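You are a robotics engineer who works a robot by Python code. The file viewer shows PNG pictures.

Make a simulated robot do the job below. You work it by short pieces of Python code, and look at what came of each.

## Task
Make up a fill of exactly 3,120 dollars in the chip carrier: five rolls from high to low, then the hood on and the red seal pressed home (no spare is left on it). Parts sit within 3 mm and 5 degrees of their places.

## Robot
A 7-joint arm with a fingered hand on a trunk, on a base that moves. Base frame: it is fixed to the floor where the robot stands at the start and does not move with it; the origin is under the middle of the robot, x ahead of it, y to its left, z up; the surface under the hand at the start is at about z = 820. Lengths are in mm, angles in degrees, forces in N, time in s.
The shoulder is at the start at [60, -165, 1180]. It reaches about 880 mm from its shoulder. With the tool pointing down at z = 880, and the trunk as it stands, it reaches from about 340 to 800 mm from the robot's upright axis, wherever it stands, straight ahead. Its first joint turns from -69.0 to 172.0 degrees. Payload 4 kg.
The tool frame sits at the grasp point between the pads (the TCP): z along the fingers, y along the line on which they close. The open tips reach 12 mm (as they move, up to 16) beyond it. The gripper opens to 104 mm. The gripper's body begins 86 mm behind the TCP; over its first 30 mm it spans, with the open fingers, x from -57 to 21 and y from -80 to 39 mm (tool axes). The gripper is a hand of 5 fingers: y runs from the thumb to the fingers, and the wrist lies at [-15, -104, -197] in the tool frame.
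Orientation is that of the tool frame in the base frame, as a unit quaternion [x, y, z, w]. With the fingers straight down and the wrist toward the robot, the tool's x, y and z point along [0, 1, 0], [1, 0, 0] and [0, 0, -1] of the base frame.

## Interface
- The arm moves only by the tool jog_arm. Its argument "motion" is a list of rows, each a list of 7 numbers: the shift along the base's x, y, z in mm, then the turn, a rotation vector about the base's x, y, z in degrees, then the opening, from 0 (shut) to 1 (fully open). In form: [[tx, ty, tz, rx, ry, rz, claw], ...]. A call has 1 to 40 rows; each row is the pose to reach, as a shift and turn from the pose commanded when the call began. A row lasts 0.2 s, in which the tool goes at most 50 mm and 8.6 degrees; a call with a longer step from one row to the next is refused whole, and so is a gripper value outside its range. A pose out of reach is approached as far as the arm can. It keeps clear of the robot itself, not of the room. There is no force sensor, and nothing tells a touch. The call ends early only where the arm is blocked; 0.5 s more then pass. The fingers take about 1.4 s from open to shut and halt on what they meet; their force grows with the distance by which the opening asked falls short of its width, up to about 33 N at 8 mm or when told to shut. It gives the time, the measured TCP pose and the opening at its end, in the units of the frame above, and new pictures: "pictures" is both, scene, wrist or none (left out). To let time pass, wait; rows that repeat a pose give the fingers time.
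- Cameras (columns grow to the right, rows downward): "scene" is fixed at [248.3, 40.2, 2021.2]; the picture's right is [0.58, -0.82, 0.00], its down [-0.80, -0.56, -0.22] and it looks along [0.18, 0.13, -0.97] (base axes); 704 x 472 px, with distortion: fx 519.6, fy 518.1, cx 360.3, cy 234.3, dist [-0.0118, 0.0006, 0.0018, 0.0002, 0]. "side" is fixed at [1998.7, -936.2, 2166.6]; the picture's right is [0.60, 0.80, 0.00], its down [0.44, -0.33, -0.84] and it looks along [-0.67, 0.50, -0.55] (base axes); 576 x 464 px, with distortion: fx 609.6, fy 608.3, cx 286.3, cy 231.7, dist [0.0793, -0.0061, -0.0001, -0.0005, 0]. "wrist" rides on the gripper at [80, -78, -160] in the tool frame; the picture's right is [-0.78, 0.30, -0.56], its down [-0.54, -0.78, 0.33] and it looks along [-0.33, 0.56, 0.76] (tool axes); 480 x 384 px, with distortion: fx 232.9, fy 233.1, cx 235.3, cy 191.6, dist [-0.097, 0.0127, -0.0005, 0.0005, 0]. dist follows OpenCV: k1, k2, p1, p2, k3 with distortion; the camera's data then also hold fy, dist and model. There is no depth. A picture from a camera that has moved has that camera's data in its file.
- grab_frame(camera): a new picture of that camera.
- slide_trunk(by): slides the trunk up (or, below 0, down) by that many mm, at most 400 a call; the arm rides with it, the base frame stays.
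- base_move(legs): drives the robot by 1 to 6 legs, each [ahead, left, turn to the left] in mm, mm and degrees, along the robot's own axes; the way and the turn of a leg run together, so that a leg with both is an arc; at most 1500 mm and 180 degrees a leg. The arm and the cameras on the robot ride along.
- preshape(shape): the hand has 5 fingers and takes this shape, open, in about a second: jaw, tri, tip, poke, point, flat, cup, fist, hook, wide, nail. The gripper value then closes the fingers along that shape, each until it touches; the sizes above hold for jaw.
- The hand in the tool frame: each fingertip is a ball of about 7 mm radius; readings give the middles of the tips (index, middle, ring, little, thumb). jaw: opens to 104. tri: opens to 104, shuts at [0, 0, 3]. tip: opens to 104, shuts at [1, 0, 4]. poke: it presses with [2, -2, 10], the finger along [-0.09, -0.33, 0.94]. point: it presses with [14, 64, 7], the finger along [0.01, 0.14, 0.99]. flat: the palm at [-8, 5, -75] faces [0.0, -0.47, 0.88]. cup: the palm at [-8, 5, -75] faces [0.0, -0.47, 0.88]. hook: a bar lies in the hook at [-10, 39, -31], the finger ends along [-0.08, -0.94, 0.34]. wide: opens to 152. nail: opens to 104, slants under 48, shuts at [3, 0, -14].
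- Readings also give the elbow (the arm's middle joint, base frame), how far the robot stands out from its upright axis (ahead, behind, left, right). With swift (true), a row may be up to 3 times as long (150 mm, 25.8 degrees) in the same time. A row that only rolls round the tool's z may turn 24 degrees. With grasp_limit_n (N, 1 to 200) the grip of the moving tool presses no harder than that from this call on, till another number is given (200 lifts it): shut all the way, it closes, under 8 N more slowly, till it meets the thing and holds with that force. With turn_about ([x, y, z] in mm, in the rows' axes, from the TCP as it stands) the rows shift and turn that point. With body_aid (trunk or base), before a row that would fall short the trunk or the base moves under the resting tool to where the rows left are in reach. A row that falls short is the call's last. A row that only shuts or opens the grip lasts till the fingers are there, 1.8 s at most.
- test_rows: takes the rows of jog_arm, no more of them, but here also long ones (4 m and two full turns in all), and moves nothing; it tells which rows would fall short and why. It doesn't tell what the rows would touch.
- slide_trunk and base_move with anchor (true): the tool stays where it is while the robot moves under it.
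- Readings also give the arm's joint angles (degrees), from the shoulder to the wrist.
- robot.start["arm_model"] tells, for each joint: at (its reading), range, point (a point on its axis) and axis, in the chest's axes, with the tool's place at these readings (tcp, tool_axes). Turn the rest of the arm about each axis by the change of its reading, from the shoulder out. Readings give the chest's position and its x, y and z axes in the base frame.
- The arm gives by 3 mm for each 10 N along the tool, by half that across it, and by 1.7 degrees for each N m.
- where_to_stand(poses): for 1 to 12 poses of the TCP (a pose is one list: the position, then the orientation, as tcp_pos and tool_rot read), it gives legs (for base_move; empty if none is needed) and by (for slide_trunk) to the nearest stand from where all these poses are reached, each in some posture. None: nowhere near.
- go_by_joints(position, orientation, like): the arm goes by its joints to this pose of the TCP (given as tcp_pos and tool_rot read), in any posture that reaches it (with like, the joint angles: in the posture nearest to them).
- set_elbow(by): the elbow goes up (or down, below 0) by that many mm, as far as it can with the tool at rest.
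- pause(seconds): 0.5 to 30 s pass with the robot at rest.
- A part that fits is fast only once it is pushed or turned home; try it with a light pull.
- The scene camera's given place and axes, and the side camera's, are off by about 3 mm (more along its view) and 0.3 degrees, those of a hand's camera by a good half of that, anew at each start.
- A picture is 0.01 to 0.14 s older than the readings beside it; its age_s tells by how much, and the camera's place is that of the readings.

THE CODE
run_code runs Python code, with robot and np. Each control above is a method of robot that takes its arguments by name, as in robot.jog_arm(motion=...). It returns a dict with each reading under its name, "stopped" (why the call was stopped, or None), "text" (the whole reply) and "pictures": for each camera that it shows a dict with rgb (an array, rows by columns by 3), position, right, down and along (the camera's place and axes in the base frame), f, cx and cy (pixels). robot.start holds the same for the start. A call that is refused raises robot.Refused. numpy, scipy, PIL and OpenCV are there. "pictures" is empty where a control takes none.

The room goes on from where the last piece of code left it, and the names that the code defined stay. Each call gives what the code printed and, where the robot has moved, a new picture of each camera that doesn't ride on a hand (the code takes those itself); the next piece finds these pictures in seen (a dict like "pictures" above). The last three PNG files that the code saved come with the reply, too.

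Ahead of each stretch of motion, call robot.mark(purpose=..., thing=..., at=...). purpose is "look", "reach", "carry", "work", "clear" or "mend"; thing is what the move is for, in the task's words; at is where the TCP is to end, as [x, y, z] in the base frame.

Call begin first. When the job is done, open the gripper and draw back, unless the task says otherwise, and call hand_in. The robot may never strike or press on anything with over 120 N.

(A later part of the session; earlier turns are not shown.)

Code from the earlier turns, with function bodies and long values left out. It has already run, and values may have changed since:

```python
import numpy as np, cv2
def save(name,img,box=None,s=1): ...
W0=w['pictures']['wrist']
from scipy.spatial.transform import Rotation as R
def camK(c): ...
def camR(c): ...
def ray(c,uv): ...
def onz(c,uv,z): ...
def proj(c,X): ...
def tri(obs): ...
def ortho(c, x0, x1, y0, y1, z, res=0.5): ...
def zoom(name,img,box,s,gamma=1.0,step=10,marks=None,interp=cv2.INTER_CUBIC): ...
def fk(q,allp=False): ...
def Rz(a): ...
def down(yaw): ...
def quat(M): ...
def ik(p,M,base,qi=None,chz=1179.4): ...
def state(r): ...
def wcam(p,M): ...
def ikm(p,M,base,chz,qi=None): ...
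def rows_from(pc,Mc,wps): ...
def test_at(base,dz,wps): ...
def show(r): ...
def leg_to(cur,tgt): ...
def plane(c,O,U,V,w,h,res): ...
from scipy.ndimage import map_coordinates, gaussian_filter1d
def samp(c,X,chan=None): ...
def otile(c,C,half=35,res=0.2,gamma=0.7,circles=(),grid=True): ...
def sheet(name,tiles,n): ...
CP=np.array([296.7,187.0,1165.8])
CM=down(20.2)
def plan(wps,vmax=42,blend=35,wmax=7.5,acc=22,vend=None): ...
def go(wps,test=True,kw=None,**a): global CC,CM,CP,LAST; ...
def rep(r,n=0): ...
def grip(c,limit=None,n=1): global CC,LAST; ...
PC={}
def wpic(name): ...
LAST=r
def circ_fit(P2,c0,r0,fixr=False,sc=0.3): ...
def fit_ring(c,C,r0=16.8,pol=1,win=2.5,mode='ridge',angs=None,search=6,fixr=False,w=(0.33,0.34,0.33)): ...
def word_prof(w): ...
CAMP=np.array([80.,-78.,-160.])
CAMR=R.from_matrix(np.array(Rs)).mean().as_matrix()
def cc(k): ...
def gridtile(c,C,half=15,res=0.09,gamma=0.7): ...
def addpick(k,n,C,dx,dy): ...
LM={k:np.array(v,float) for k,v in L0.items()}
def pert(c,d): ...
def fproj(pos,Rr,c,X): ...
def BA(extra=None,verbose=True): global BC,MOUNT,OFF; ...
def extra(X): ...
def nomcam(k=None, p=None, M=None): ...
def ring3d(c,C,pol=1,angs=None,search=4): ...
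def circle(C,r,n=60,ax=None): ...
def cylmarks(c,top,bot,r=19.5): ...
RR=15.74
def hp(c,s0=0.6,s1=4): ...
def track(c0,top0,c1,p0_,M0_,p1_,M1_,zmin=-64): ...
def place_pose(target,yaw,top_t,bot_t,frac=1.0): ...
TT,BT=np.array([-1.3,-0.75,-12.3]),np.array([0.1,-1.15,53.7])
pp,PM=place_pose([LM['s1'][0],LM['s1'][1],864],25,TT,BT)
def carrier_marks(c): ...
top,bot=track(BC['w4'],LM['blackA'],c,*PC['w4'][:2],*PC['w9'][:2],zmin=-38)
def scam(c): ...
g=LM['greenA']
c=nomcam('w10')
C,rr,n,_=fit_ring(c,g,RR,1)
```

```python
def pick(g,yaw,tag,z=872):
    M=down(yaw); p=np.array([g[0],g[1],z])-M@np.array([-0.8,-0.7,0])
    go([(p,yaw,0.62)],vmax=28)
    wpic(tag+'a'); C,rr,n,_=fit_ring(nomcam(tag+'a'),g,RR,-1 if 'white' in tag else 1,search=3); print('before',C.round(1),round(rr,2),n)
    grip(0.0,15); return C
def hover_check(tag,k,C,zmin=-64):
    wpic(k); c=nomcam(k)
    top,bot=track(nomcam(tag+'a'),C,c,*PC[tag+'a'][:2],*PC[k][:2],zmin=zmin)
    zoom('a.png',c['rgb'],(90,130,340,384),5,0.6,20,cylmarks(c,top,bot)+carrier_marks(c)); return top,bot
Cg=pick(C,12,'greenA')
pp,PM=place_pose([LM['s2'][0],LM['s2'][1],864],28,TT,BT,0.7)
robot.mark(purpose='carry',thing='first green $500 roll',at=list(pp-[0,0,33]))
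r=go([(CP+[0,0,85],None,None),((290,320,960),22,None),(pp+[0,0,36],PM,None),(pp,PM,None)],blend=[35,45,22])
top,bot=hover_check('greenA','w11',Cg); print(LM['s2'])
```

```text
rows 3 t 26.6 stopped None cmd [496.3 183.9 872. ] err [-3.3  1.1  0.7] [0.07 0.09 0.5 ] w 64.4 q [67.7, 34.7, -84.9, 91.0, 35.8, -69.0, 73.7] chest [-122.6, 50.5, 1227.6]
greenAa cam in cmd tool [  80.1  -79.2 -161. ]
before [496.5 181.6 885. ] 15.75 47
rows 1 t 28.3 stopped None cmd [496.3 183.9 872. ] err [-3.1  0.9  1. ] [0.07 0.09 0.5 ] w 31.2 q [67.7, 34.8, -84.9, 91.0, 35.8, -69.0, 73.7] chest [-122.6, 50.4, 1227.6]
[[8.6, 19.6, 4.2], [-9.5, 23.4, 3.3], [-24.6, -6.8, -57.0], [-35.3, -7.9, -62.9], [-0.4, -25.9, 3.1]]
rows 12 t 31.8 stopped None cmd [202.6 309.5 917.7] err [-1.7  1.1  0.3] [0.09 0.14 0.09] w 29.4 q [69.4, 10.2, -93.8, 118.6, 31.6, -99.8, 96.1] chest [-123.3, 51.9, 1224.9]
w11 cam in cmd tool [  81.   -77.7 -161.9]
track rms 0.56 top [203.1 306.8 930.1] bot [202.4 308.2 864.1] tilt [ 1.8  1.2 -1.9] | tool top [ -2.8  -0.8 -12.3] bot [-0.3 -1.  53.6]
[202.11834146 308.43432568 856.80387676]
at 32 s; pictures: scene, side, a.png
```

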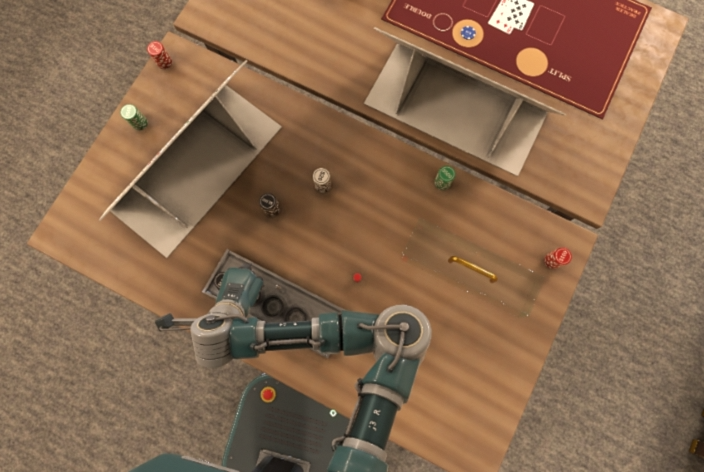

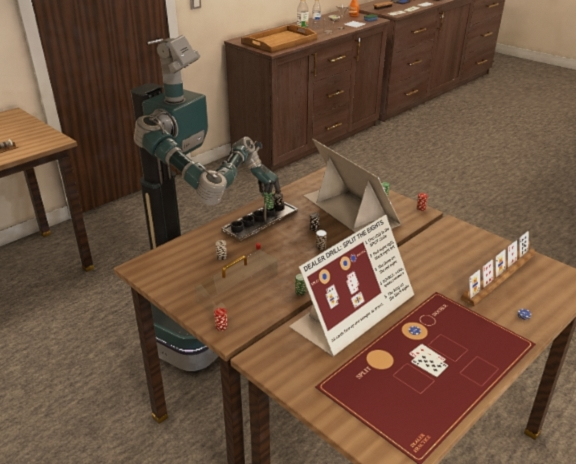

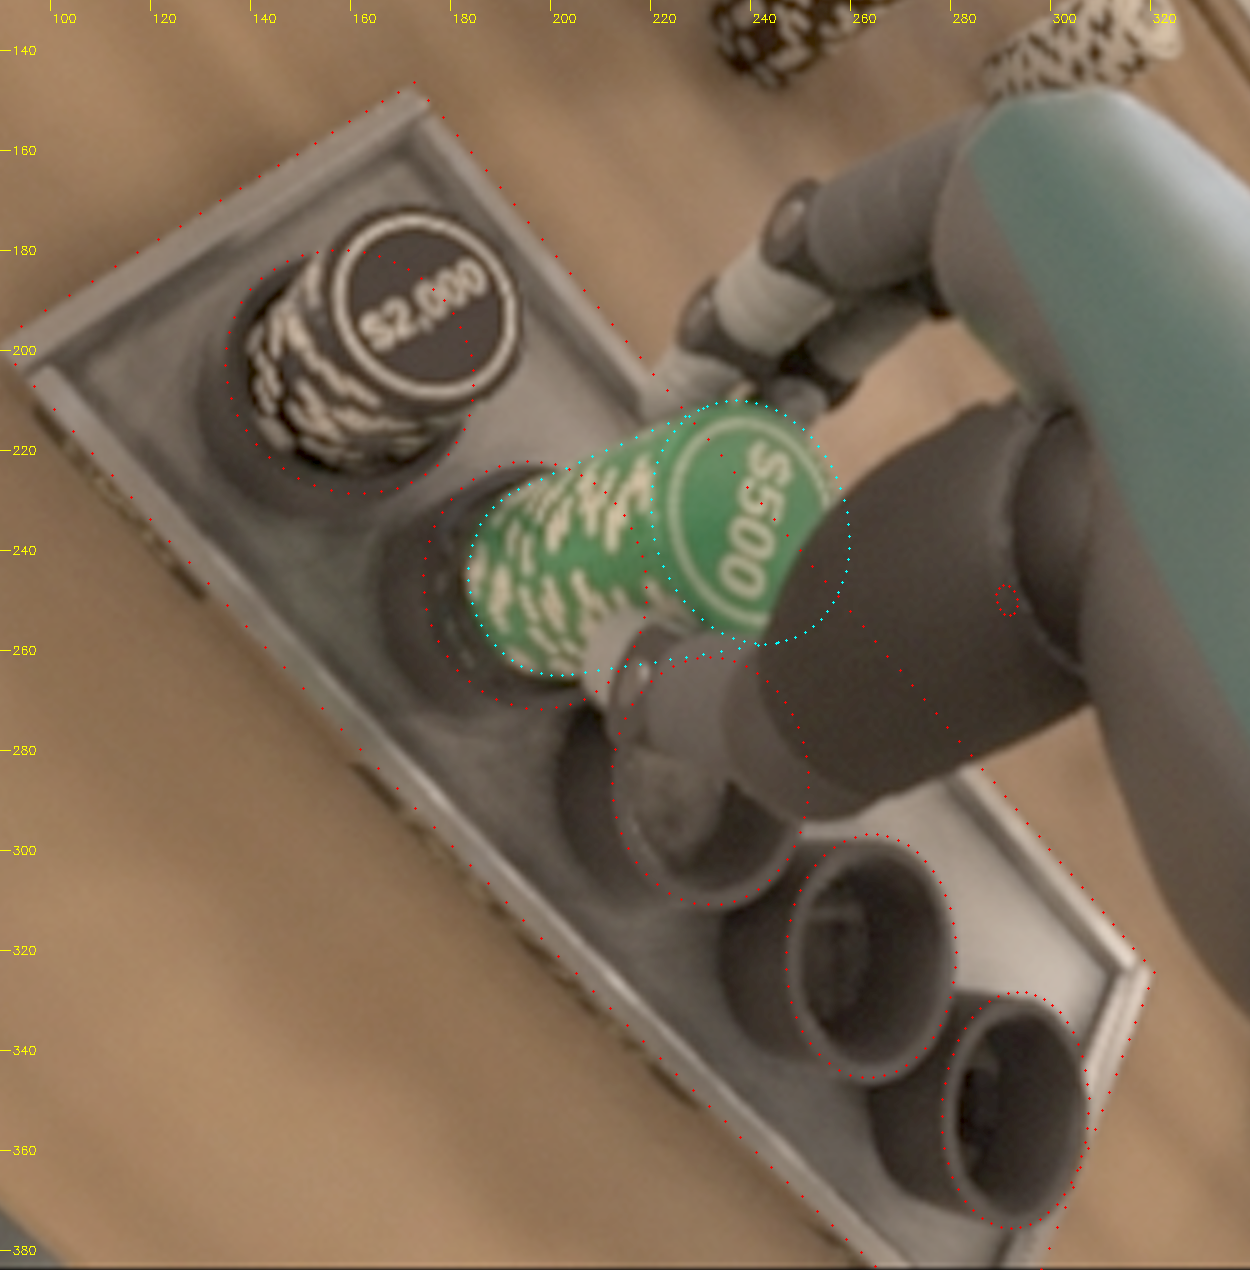

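```python
def lower(n,top,bot,yaw,adj=(0,0)):
    tt=CM.T@(top-CP); bt=CM.T@(bot-CP); w=LM[n][:2]+adj
    p1,M=place_pose([w[0],w[1],859],yaw,tt,bt); p2=p1-[0,0,28]
    return go([(p1,M,None),(p2,M,None)],vmax=12,acc=8,blend=2)
r=lower('s2',top,bot,28,(-0.6,0.1))
top,bot=hover_check('greenA','w12',Cg,-38)
```

```text
rows 4 t 32.9 stopped None cmd [201.2 311.  884.6] err [-2.6 -0.3  1.4] [0.2  0.06 0.09] w 29.6 q [67.1, 9.3, -97.7, 115.7, 28.0, -97.8, 97.0] chest [-122.3, 51.9, 1226.6]
w12 cam in cmd tool [  80.5  -78.3 -162.2]
track rms 0.34 top [201.5 308.4 897.3] bot [201.6 308.  831.3] tilt [ 1.6  1.1 -1.5] | tool top [ -2.9  -0.9 -12.6] bot [-0.7 -1.2 53.4]
at 33 s; pictures: scene, side, a.png
```

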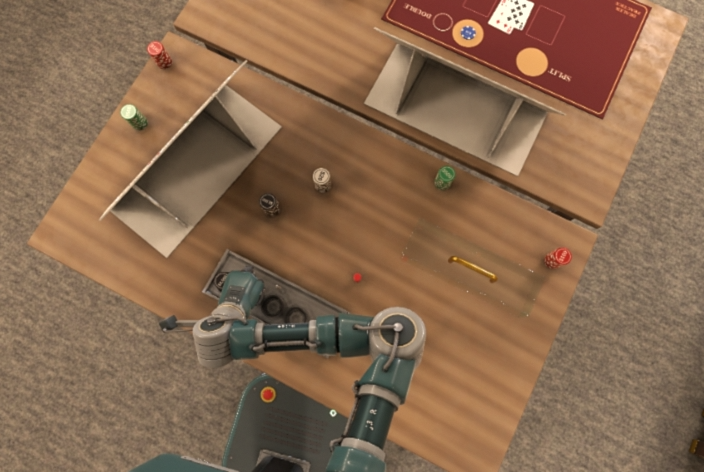

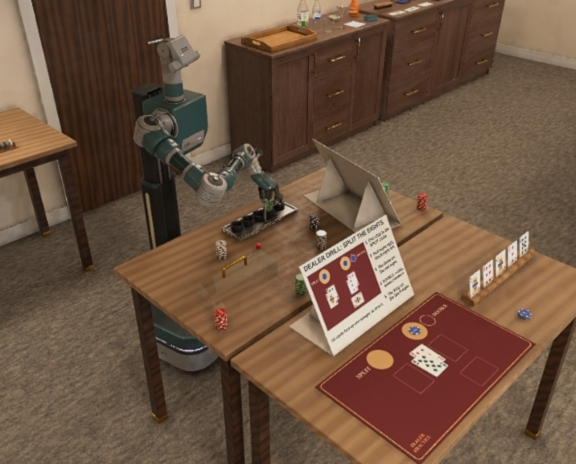

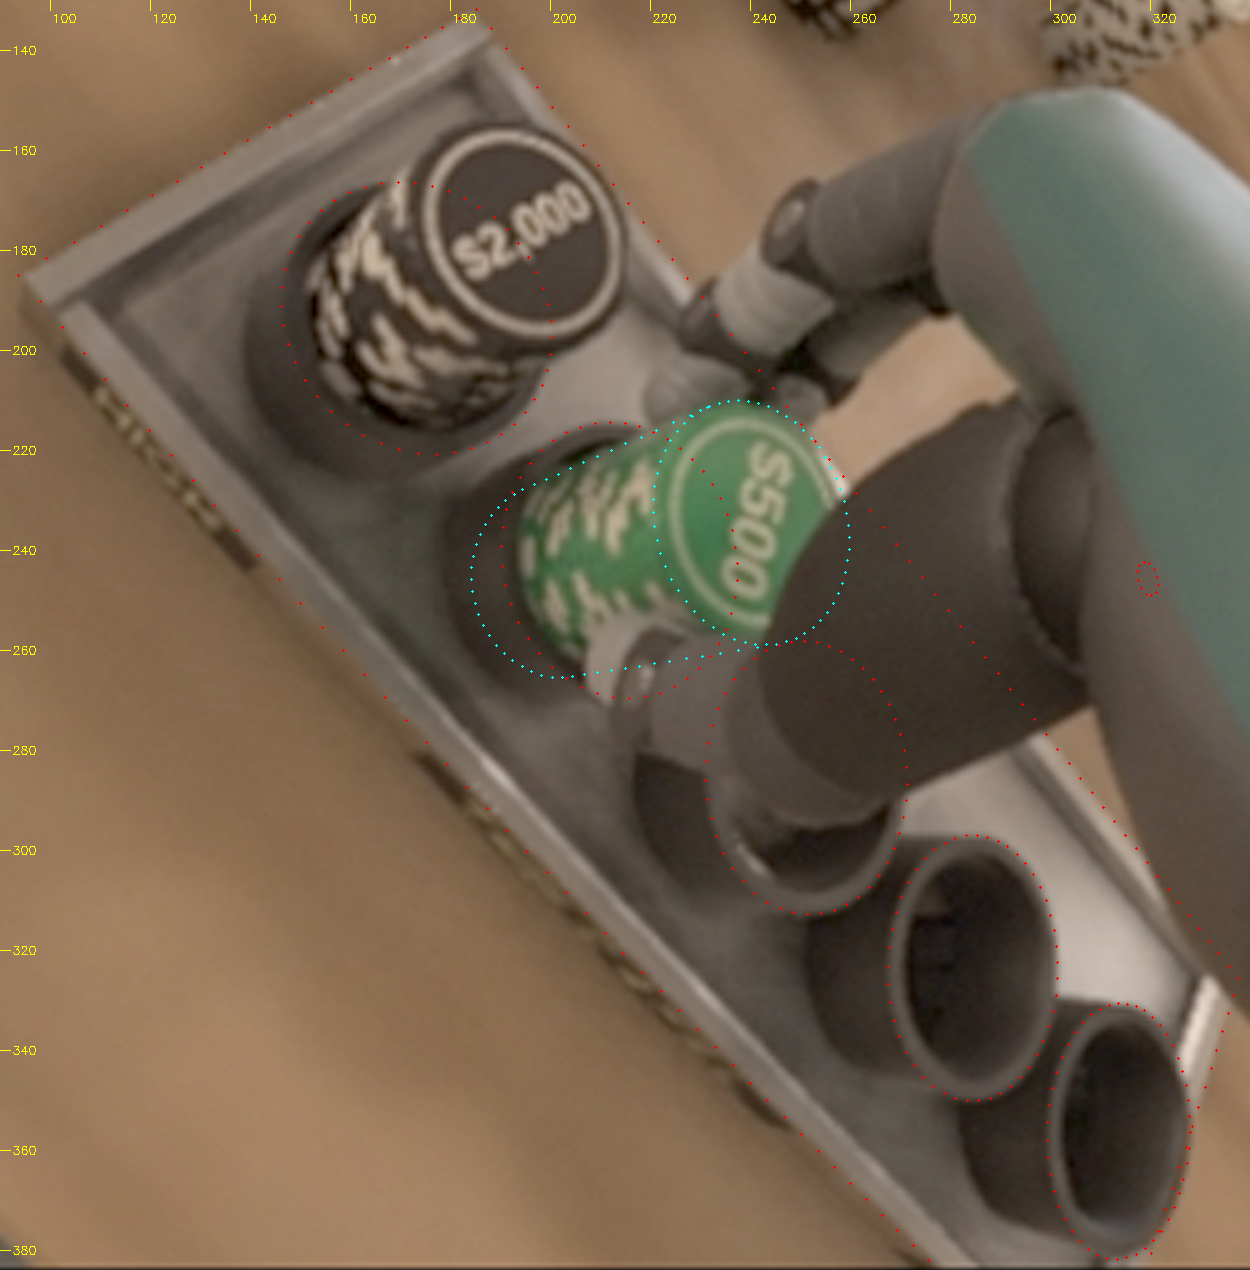

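```python
ct=dict(W0); ct['position']=CAMP+CAMR.T@MOUNT[:3]; ct['right'],ct['down'],ct['along']=R.from_rotvec(np.radians(MOUNT[3:])).as_matrix()@CAMR
def onx(uv,x):
    o,v=ray(ct,uv); return o+v*(x-o[0])/v[0]
for n,uv,x in [('tip',(226,211),8.6),('DIP pin',(229.5,193),17),('PIP pin',(247,174),19),('PIP back',(249,166),13),('prox back',(285,152),15),('mid PIP',(255,198),-9),('thumb pin',(217,266),9),('thumb base back',(255,294),0)]:
    print(n,onx(uv,x).round(1))
print(LAST['fingertips'])
g=LM['greenB']; s3=LM['s3']
for yaw in (-30,-40,-50,70,85):
    w=[((CP+[0,0,68]),CM,.6),((g[0],g[1],955),down(10),.6),((g[0],g[1],872),down(10),.6),((g[0],g[1],960),down(10),.6),((s3[0],s3[1],990),down(yaw),.6),((s3[0],s3[1],884),down(yaw),.6)]
    print(yaw,robot.test_rows(motion=rows_from(CP,CM,w))['text'].split('fingertips')[0].strip(), ikm((s3[0],s3[1],884),down(yaw),(-125.5,51.5,20.2),1226,np.array(LAST['joint angles']))[0].round(0))
```

```text
tip [ 8.6 20.1  6.2]
DIP pin [17.  29.4 -6.5]
PIP pin [ 19.   37.  -30.6]
PIP back [ 13.   59.1 -16.1]
prox back [ 15.   41.1 -67.6]
mid PIP [-9.  41.7 -5.2]
thumb pin [  9.  -33.4 -14.7]
thumb base back [  0.  -49.3 -52.7]
[[8.6, 19.6, 4.2], [-9.1, 21.9, 3.2], [-25.3, -3.5, -66.1], [-36.6, -5.9, -70.8], [-0.7, -25.4, 3.0]]
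-30 every row is in reach [  88.   -2. -115.  109.   70. -103.  164.]
-40 every row is in reach [  85.   -1. -112.  105.   73. -107.  169.]
-50 every row is in reach [  78.    0. -104.  100.   71. -115.  172.]
70 every row is in reach [  73.   33. -102.  126.   35.  -58.   57.]
85 every row is in reach [  75.   35. -103.  123.   47.  -47.   37.]
at 33 s; pictures: scene, side
```

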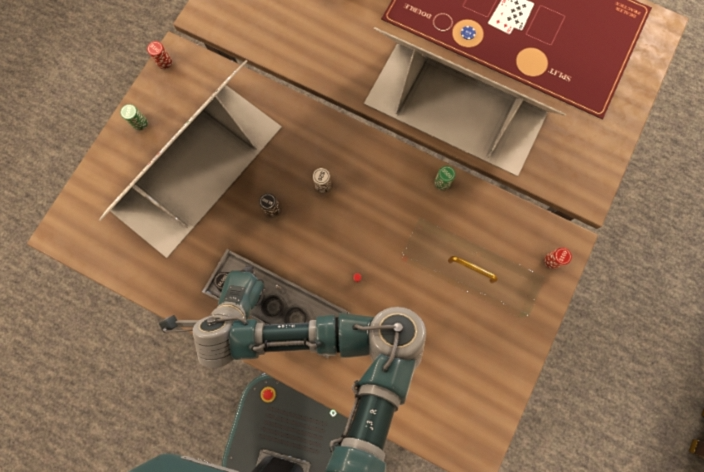

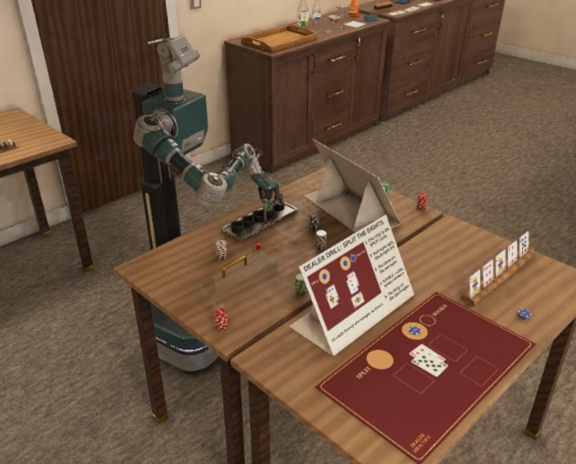

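```python
robot.mark(purpose='clear',thing='first green $500 roll',at=list(CP+[0,0,60]))
r=grip(0.54)
g=LM['greenB']; robot.mark(purpose='reach',thing='second green $500 roll',at=[g[0],g[1],872])
r=go([(CP+[0,0,72],None,None),((g[0],g[1],960),2,0.62),((g[0],g[1],920),2,0.62)],blend=[28,35])
wpic('w13'); c=nomcam('w13')
C,rr,n,_=fit_ring(c,g,RR,1); print(C,rr,n)
zoom('a.png',c['rgb'],(0,0,480,384),3,0.7,20,cylmarks(c,g,g-[0,0,66]));
```

```text
rows 1 t 34.6 stopped None cmd [201.2 311.  884.6] err [-1.8  1.6  1.7] [0.2  0.06 0.09] w 56.1 q [67.1, 9.3, -97.7, 115.5, 28.0, -97.6, 96.8] chest [-122.5, 51.7, 1226.6]
[[9.3, 35.1, 4.1], [-9.0, 35.5, 4.1], [-25.2, -6.2, -55.5], [-36.1, -8.7, -62.0], [0.3, -36.4, 2.0]]
rows 17 t 38.6 stopped None cmd [686.  103.6 920. ] err [-0.7  1.   2. ] [-0.01  0.32  0.11] w 64.7 q [75.8, 26.1, -78.4, 45.9, 51.4, -56.7, 46.1] chest [-122.1, 50.3, 1228.0]
w13 cam in cmd tool [  79.9  -77.1 -161.3]
[685.17325877 103.10158036 884.99853384] 15.73106294205997 60
at 39 s; pictures: scene, side, a.png
```

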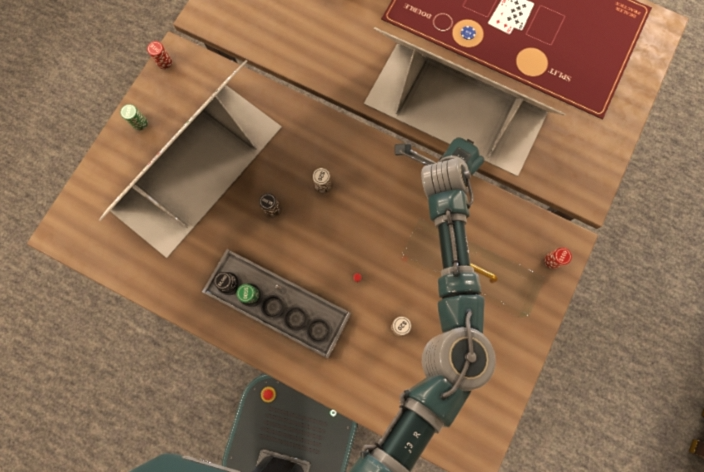

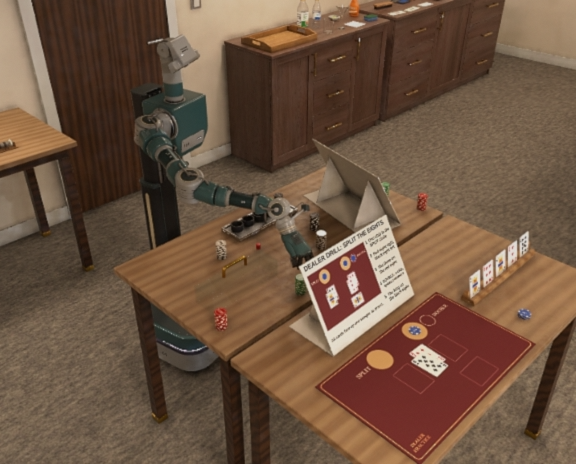

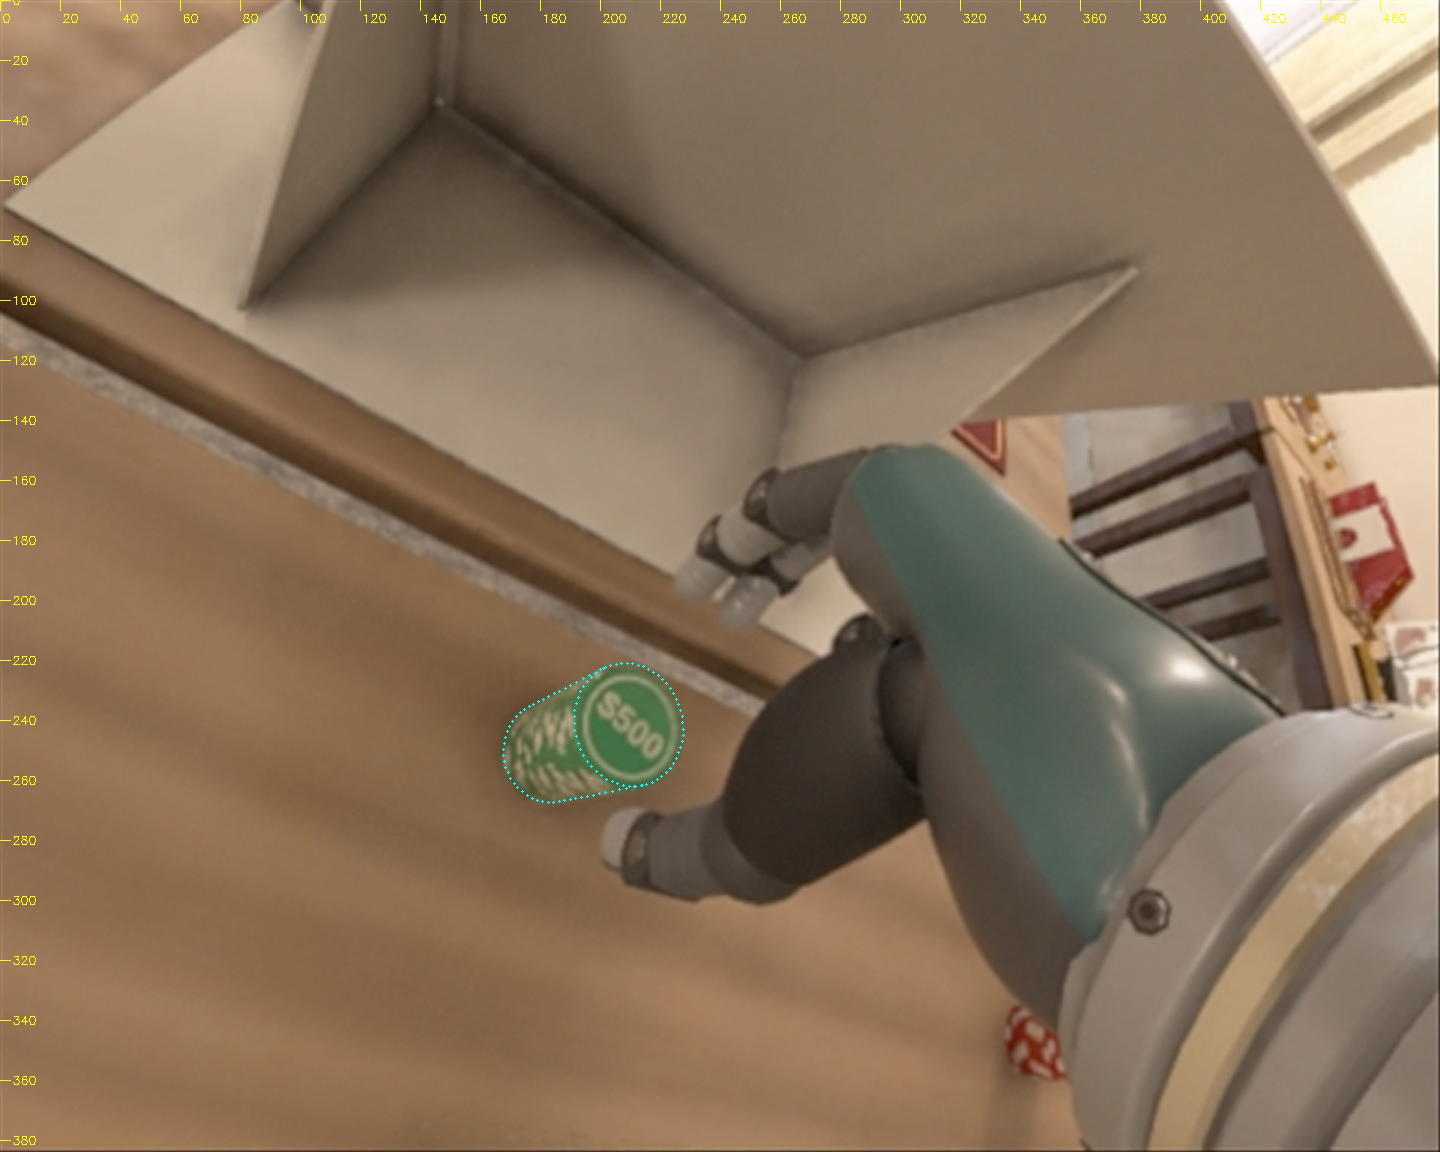

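```python
def pick(g,yaw,tag,z=872,off=(0.0,-0.7)):
    M=down(yaw); p=np.array([g[0],g[1],z])-M@np.array([off[0],off[1],0])
    go([(p,yaw,0.62)],vmax=28)
    wpic(tag+'a'); C,rr,n,_=fit_ring(nomcam(tag+'a'),g,RR,-1 if 'white' in tag else 1,search=3); print('before',C.round(1),round(rr,2),n)
    grip(0.0,15); return C
Cg=pick(C,2,'greenB',873)
pp,PM=place_pose([LM['s3'][0],LM['s3'][1],878],-42,TT,BT+[0,0,1],0.7)
robot.mark(purpose='carry',thing='second green $500 roll',at=list(pp-[0,0,47]))
r=go([(CP+[0,0,110],None,None),((420,200,1005),-20,None),(pp+[0,0,72],PM,None),(pp,PM,None)],blend=[45,45,22])
top,bot=hover_check('greenB','w14',Cg); print(LM['s3'],'post in tool',CM.T@(LM['post']-CP))
```

```text
rows 3 t 40.2 stopped None cmd [685.9 103.1 873. ] err [-1.7  0.3  1.1] [-0.01  0.32  0.11] w 64.7 q [71.9, 23.7, -78.1, 40.9, 49.7, -51.7, 45.9] chest [-122.0, 50.4, 1228.0]
greenBa cam in cmd tool [  81.2  -78.5 -161. ]
before [686. 103. 885.] 15.77 51
rows 1 t 42.3 stopped None cmd [685.9 103.1 873. ] err [-1.3  1.  -0.2] [-0.09  0.24  0.11] w 30.8 q [71.8, 23.7, -78.2, 40.9, 49.7, -51.6, 46.0] chest [-121.8, 50.3, 1227.9]
[[9.0, 20.2, 4.2], [-7.2, 21.3, 4.6], [-24.8, -7.7, -61.2], [-36.1, -6.7, -67.2], [0.1, -26.7, 2.6]]
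rows 18 t 47.2 stopped None cmd [211.6 251.1 932.7] err [-2.4  0.3  0.5] [0.05 0.42 0.15] w 30.8 q [90.8, -1.5, -108.2, 106.2, 80.3, -108.9, 170.0] chest [-123.4, 52.5, 1231.6]
w14 cam in cmd tool [  79.7  -77.9 -160.5]
track rms 0.54 top [211.2 251.7 944.4] bot [209.9 251.4 878.4] tilt [0.5 0.7 0.4] | tool top [ -0.   -0.7 -11.7] bot [-0.2 -1.7 54.3]
[210.46631547 251.177483   856.80402088] post in tool [32.02651269 26.08003112 13.6741109 ]
at 47 s; pictures: scene, side, a.png
```

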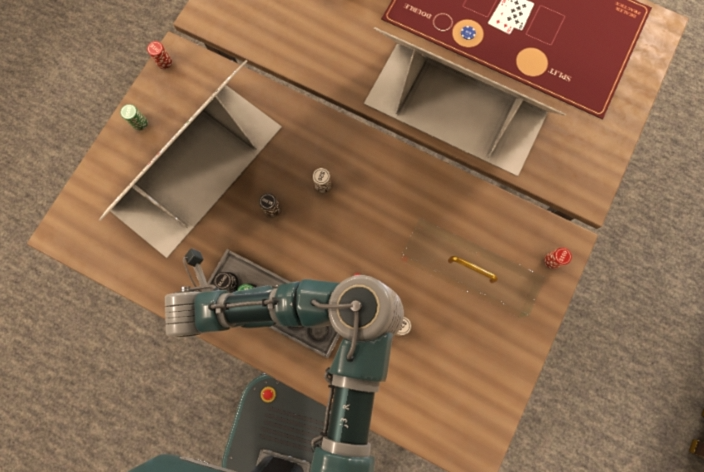

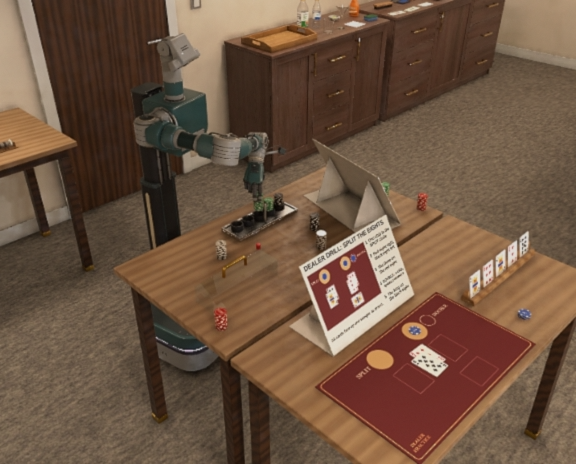

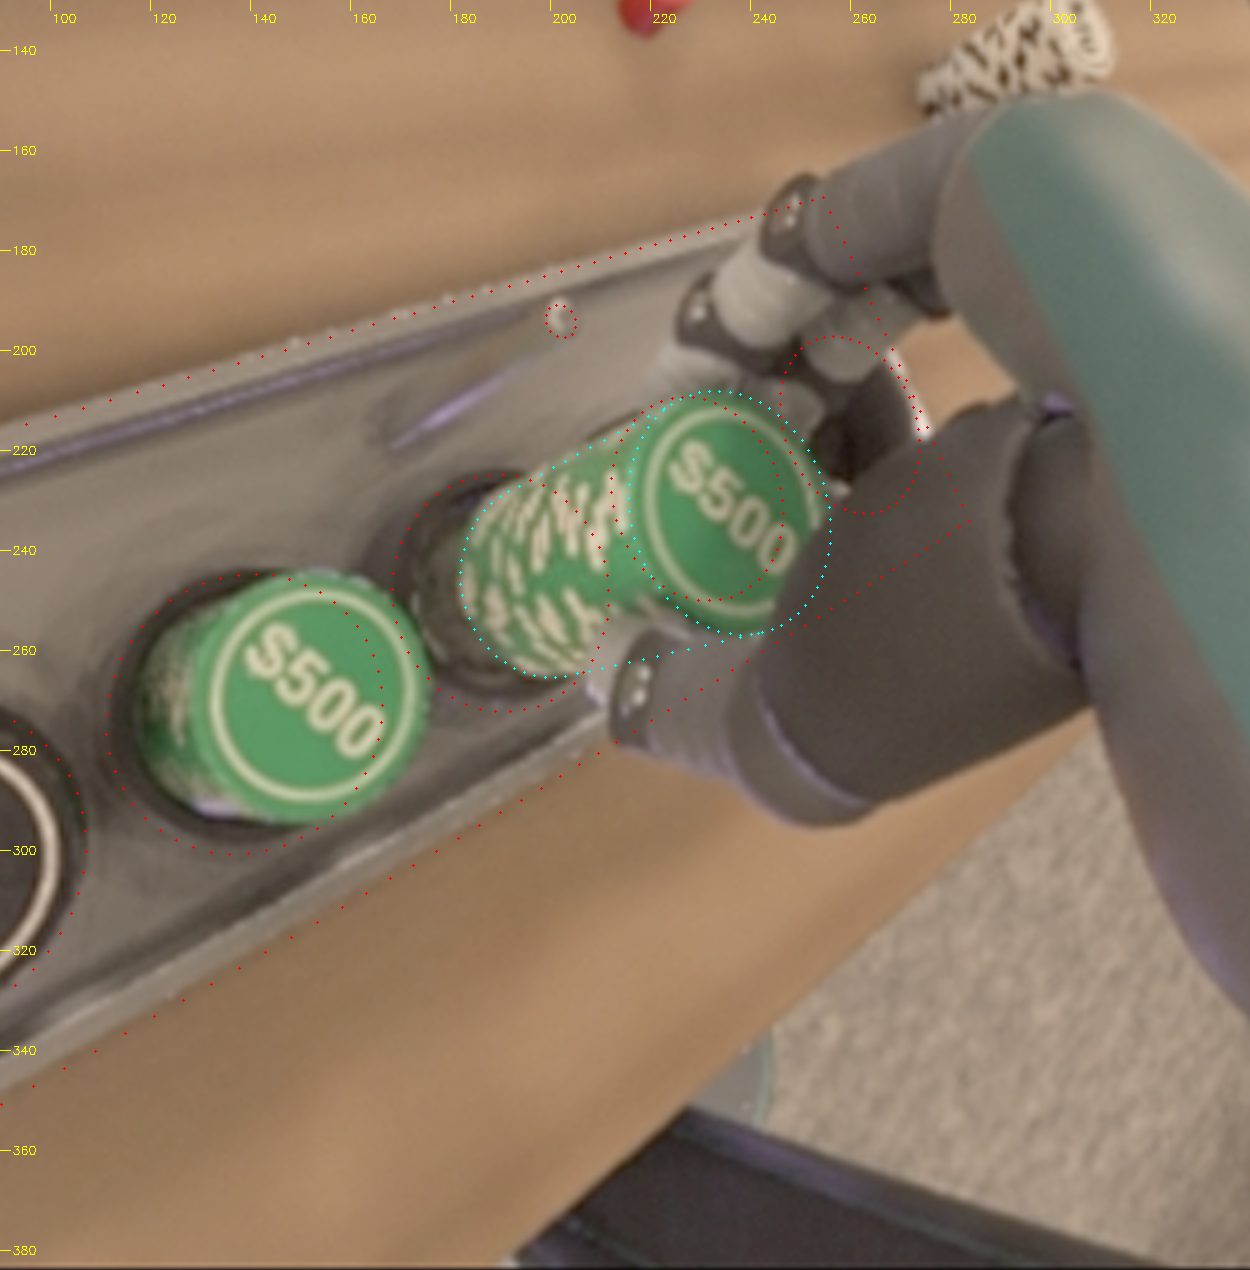

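```python
HAND=np.array([(178,236),(200,218),(214,208),(220,186),(240,163),(283,146),(315,143),(432,230),(480,230),(480,384),(352,384),(352,345),(305,278),(262,300),(240,296),(205,280),(186,265)],np.float32)
def chroma(c):
    f=np.asarray(c['rgb']).astype(float); return f[...,0]-f[...,2]*1.3
def rim_obs(c,rolls=(),hand=HAND,win=2.5):
    ch=chroma(c); q=[LM[n] for n in ['NL','FL','FR','NR']]; cen=np.mean(q,0); out=[]
    polys=[hand]+[cv2.convexHull(proj(c,np.vstack([circle(LM[n]+[0,0,41],24),circle(LM[n],28)])).astype(np.float32))[:,0] for n in rolls]
    for i in range(4):
        A,B=q[i],q[(i+1)%4]; d=(B-A)/np.linalg.norm(B-A); nrm=np.array([d[1],-d[0],0]); nrm*=np.sign(nrm@(A-cen))
        if (c['position']-A)@nrm>-5: continue
        for s in np.arange(8,np.linalg.norm(B-A)-8,4):
            X=A+d*s; uv=proj(c,X)[0]
            if not(4<uv[0]<475 and 4<uv[1]<379) or ((X-c['position'])@c['along'])/np.linalg.norm(X-c['position'])<0.55 or any(cv2.pointPolygonTest(p,(float(uv[0]),float(uv[1])),True)>-3 for p in polys): continue
            t=np.arange(-win-1,win+1.01,0.1); v=0
            for o in (-1.5,0,1.5):
                p=proj(c,X+d*o+t[:,None]*nrm); v=v+map_coordinates(ch,[p[:,1],p[:,0]],order=3)
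            g=np.gradient(gaussian_filter1d(v,4)); j=g[10:-10].argmax()+10
            if 10<j<len(t)-11: out.append((i,X,nrm,t[j]))
    return out
def rim_report(c,rolls=(),**k):
    o=rim_obs(c,rolls,**k)
    for i,nm in enumerate(['left','far','right','near']):
        e=[x[3] for x in o if x[0]==i]
        if len(e)>3: print('  ',nm,len(e),'outward offset %.2f +- %.2f'%(np.median(e),np.std(e)),' first/last third %.2f %.2f'%(np.median(e[:len(e)//3]),np.median(e[-(len(e)//3):])))
for k,ro in [('w3',()),('w4',()),('w6',()),('w8',()),('w11',('s1',)),('w12',('s1',)),('w14',('s1','s2'))]:
    print(k); rim_report(nomcam(k),ro)
c=nomcam('w14')
print('roll2 w14',fit_ring(c,LM['s2']+[0,0,40.2],RR,1,search=3)[:3])
print('roll1 w11',fit_ring(nomcam('w11'),LM['s1']+[0,0,40.2],RR,1,search=3)[:3],fit_ring(nomcam('w12'),LM['s1']+[0,0,40.2],RR,1,search=3)[:3])
print('roll1 w14',fit_ring(c,LM['s1']+[0,0,40.2],RR,1,search=3)[:3])
zoom('a.png',c['rgb'],(160,175,220,235),16,0.7,4,carrier_marks(c));
```

```text
w3
   far 64 outward offset -0.30 +- 0.26  first/last third 0.00 -0.40
   right 6 outward offset 1.65 +- 0.19  first/last third 1.50 1.90
w4
   far 60 outward offset 0.40 +- 0.29  first/last third 0.60 0.10
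w6
   left 25 outward offset 0.80 +- 0.21  first/last third 0.70 0.95
   far 37 outward offset -0.20 +- 0.61  first/last third -0.15 -0.20
w8
   far 35 outward offset -0.50 +- 0.33  first/last third -0.60 -0.70
   right 14 outward offset -0.35 +- 0.92  first/last third -0.45 1.05
w11
   left 25 outward offset -0.30 +- 0.15  first/last third -0.45 -0.20
   far 32 outward offset -1.20 +- 0.19  first/last third -1.20 -1.10
   right 18 outward offset -0.30 +- 0.62  first/last third -0.30 -0.55
w12
   left 25 outward offset -0.30 +- 0.13  first/last third -0.35 -0.20
   far 8 outward offset -0.80 +- 0.60  first/last third -1.40 -0.65
   right 17 outward offset -0.60 +- 0.70  first/last third -0.60 0.40
w14
   left 14 outward offset -1.10 +- 0.07  first/last third -1.05 -1.15
   far 60 outward offset 1.40 +- 0.23  first/last third 1.20 1.50
   near 41 outward offset -2.00 +- 0.14  first/last third -1.90 -2.00
roll2 w14 (array([202.56513879, 307.54851557, 897.00387676]), np.float64(15.7356332576909), 60)
roll1 w11 (array([193.22133535, 365.30309017, 897.00194798]), np.float64(15.714879141701987), 60) (array([193.78504396, 365.80970894, 897.00194798]), np.float64(15.72492311243405), 60)
roll1 w14 (array([194.88214499, 364.99210775, 897.00194798]), np.float64(15.76170646787921), 60)
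at 47 s; pictures: a.png
```

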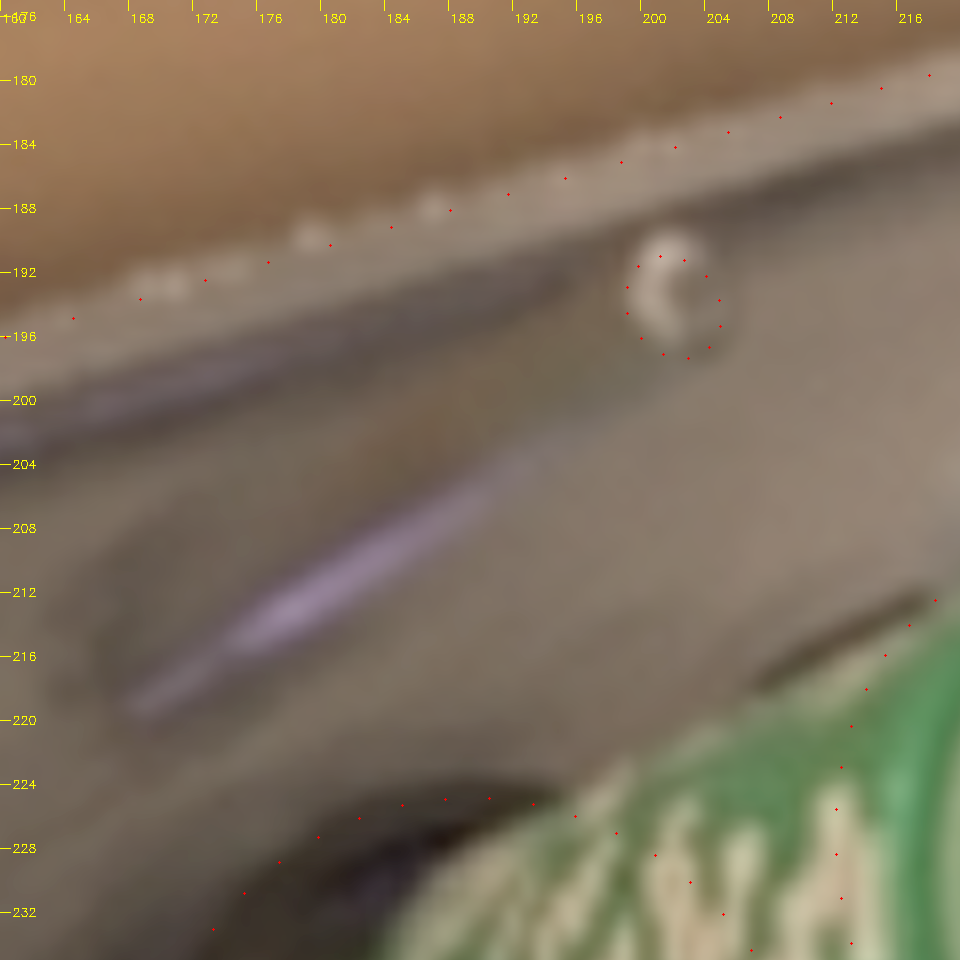

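```python
def lower(n,top,bot,yaw,adj=(0,0)):
    tt=CM.T@(top-CP); bt=CM.T@(bot-CP); w=LM[n][:2]+adj
    p1,M=place_pose([w[0],w[1],861],yaw,tt,bt); p2=p1-[0,0,30]
    return go([(p1,M,None),(p2,M,None)],vmax=12,acc=8,blend=2)
r=lower('s3',top,bot,-42,(1.6,-0.7))
top,bot=hover_check('greenB','w15',Cg,-38); rim_report(nomcam('w15'),('s1','s2'))
```

```text
rows 5 t 48.5 stopped None cmd [212.7 249.9 885.3] err [-2.   0.5 -0. ] [0.29 0.14 0.26] w 30.8 q [85.1, -2.0, -111.3, 104.2, 73.5, -108.3, 171.2] chest [-122.2, 53.5, 1226.1]
w15 cam in cmd tool [  79.1  -78.3 -161.2]
track rms 0.49 top [212.1 250.7 897.2] bot [212.1 250.5 831.2] tilt [0.4 0.7 1.2] | tool top [  0.2  -0.8 -11.9] bot [-0.1 -1.7 54. ]
   far 54 outward offset 1.00 +- 0.17  first/last third 0.90 1.10
   near 31 outward offset -1.80 +- 0.17  first/last third -1.75 -1.90
at 49 s; pictures: scene, side, a.png
```

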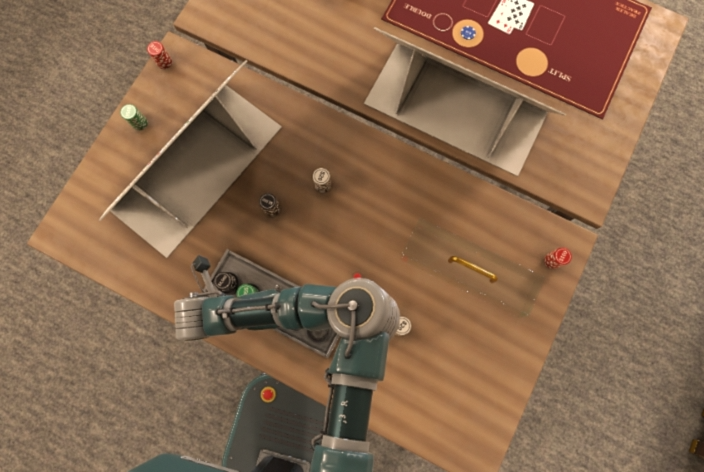

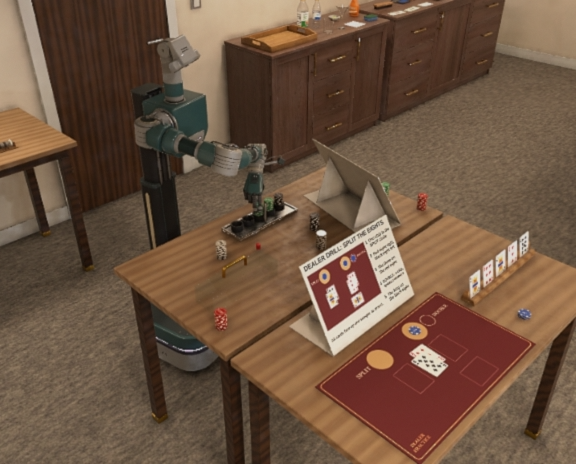

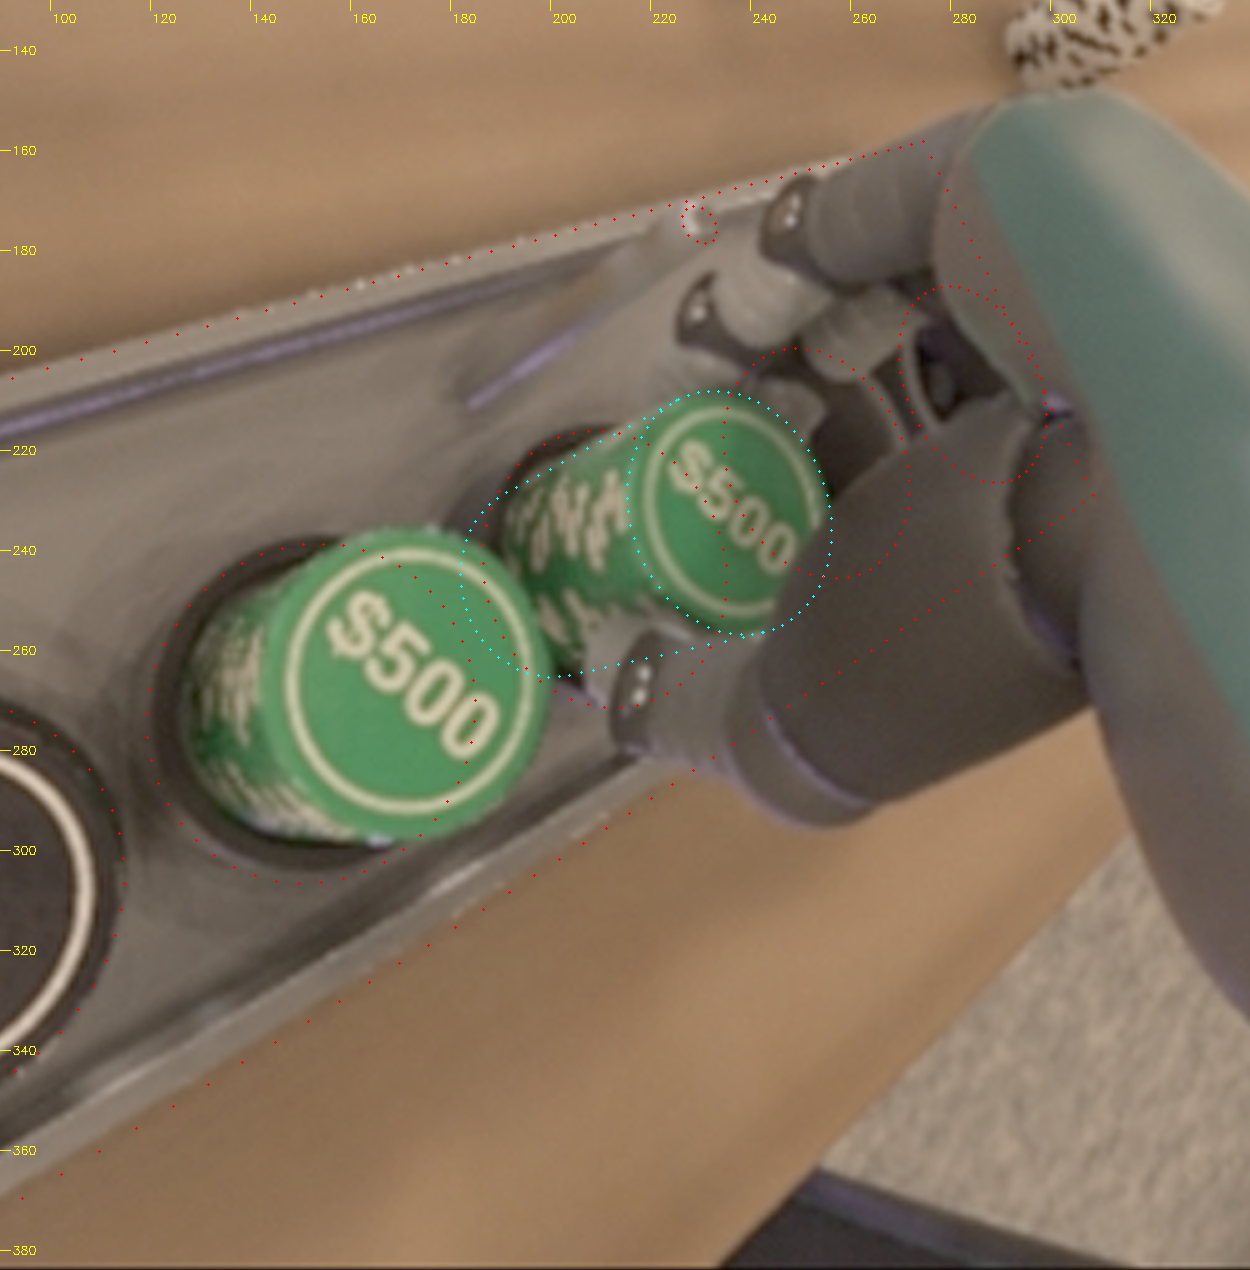

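```python
robot.mark(purpose='clear',thing='second green $500 roll',at=list(CP+[0,0,70]))
r=grip(0.48)
g=LM['red']; robot.mark(purpose='reach',thing='red $100 roll',at=[g[0],g[1],872])
r=go([(CP+[0,0,95],None,None),((g[0],g[1],995),3,0.58),((g[0],g[1],925),3,0.58)],blend=[38,50])
wpic('w16'); c=nomcam('w16')
C,rr,n,_=fit_ring(c,g,RR,1); print(C,rr,n)
zoom('a.png',c['rgb'],(0,0,480,384),3,0.9,20,cylmarks(c,g,g-[0,0,66])+[(proj(c,[(607,-200,897),(607,-200,819),(511,-215,897)]),(255,0,0))]);
```

```text
rows 1 t 50.2 stopped None cmd [212.7 249.9 885.3] err [-2.5  0.7  2.8] [0.29 0.14 0.26] w 49.6 q [85.2, -2.0, -111.2, 104.2, 73.6, -108.3, 171.2] chest [-122.4, 53.4, 1226.1]
[[8.4, 32.8, 4.0], [-8.6, 31.8, 3.7], [-25.2, -7.3, -56.2], [-37.4, -7.4, -62.0], [-0.6, -33.4, 3.3]]
rows 21 t 54.9 stopped None cmd [ 674.3 -213.   925. ] err [-1.9  0.3  0.5] [-0.16 -0.    0.16] w 60.1 q [90.4, 58.8, -113.8, 53.9, 93.8, -35.2, 16.6] chest [-122.5, 47.2, 1229.6]
w16 cam in cmd tool [  79.7  -77.3 -159.3]
[ 673.94375266 -213.13281386  884.9981392 ] 15.827395949071025 60
at 55 s; pictures: scene, side, a.png
```

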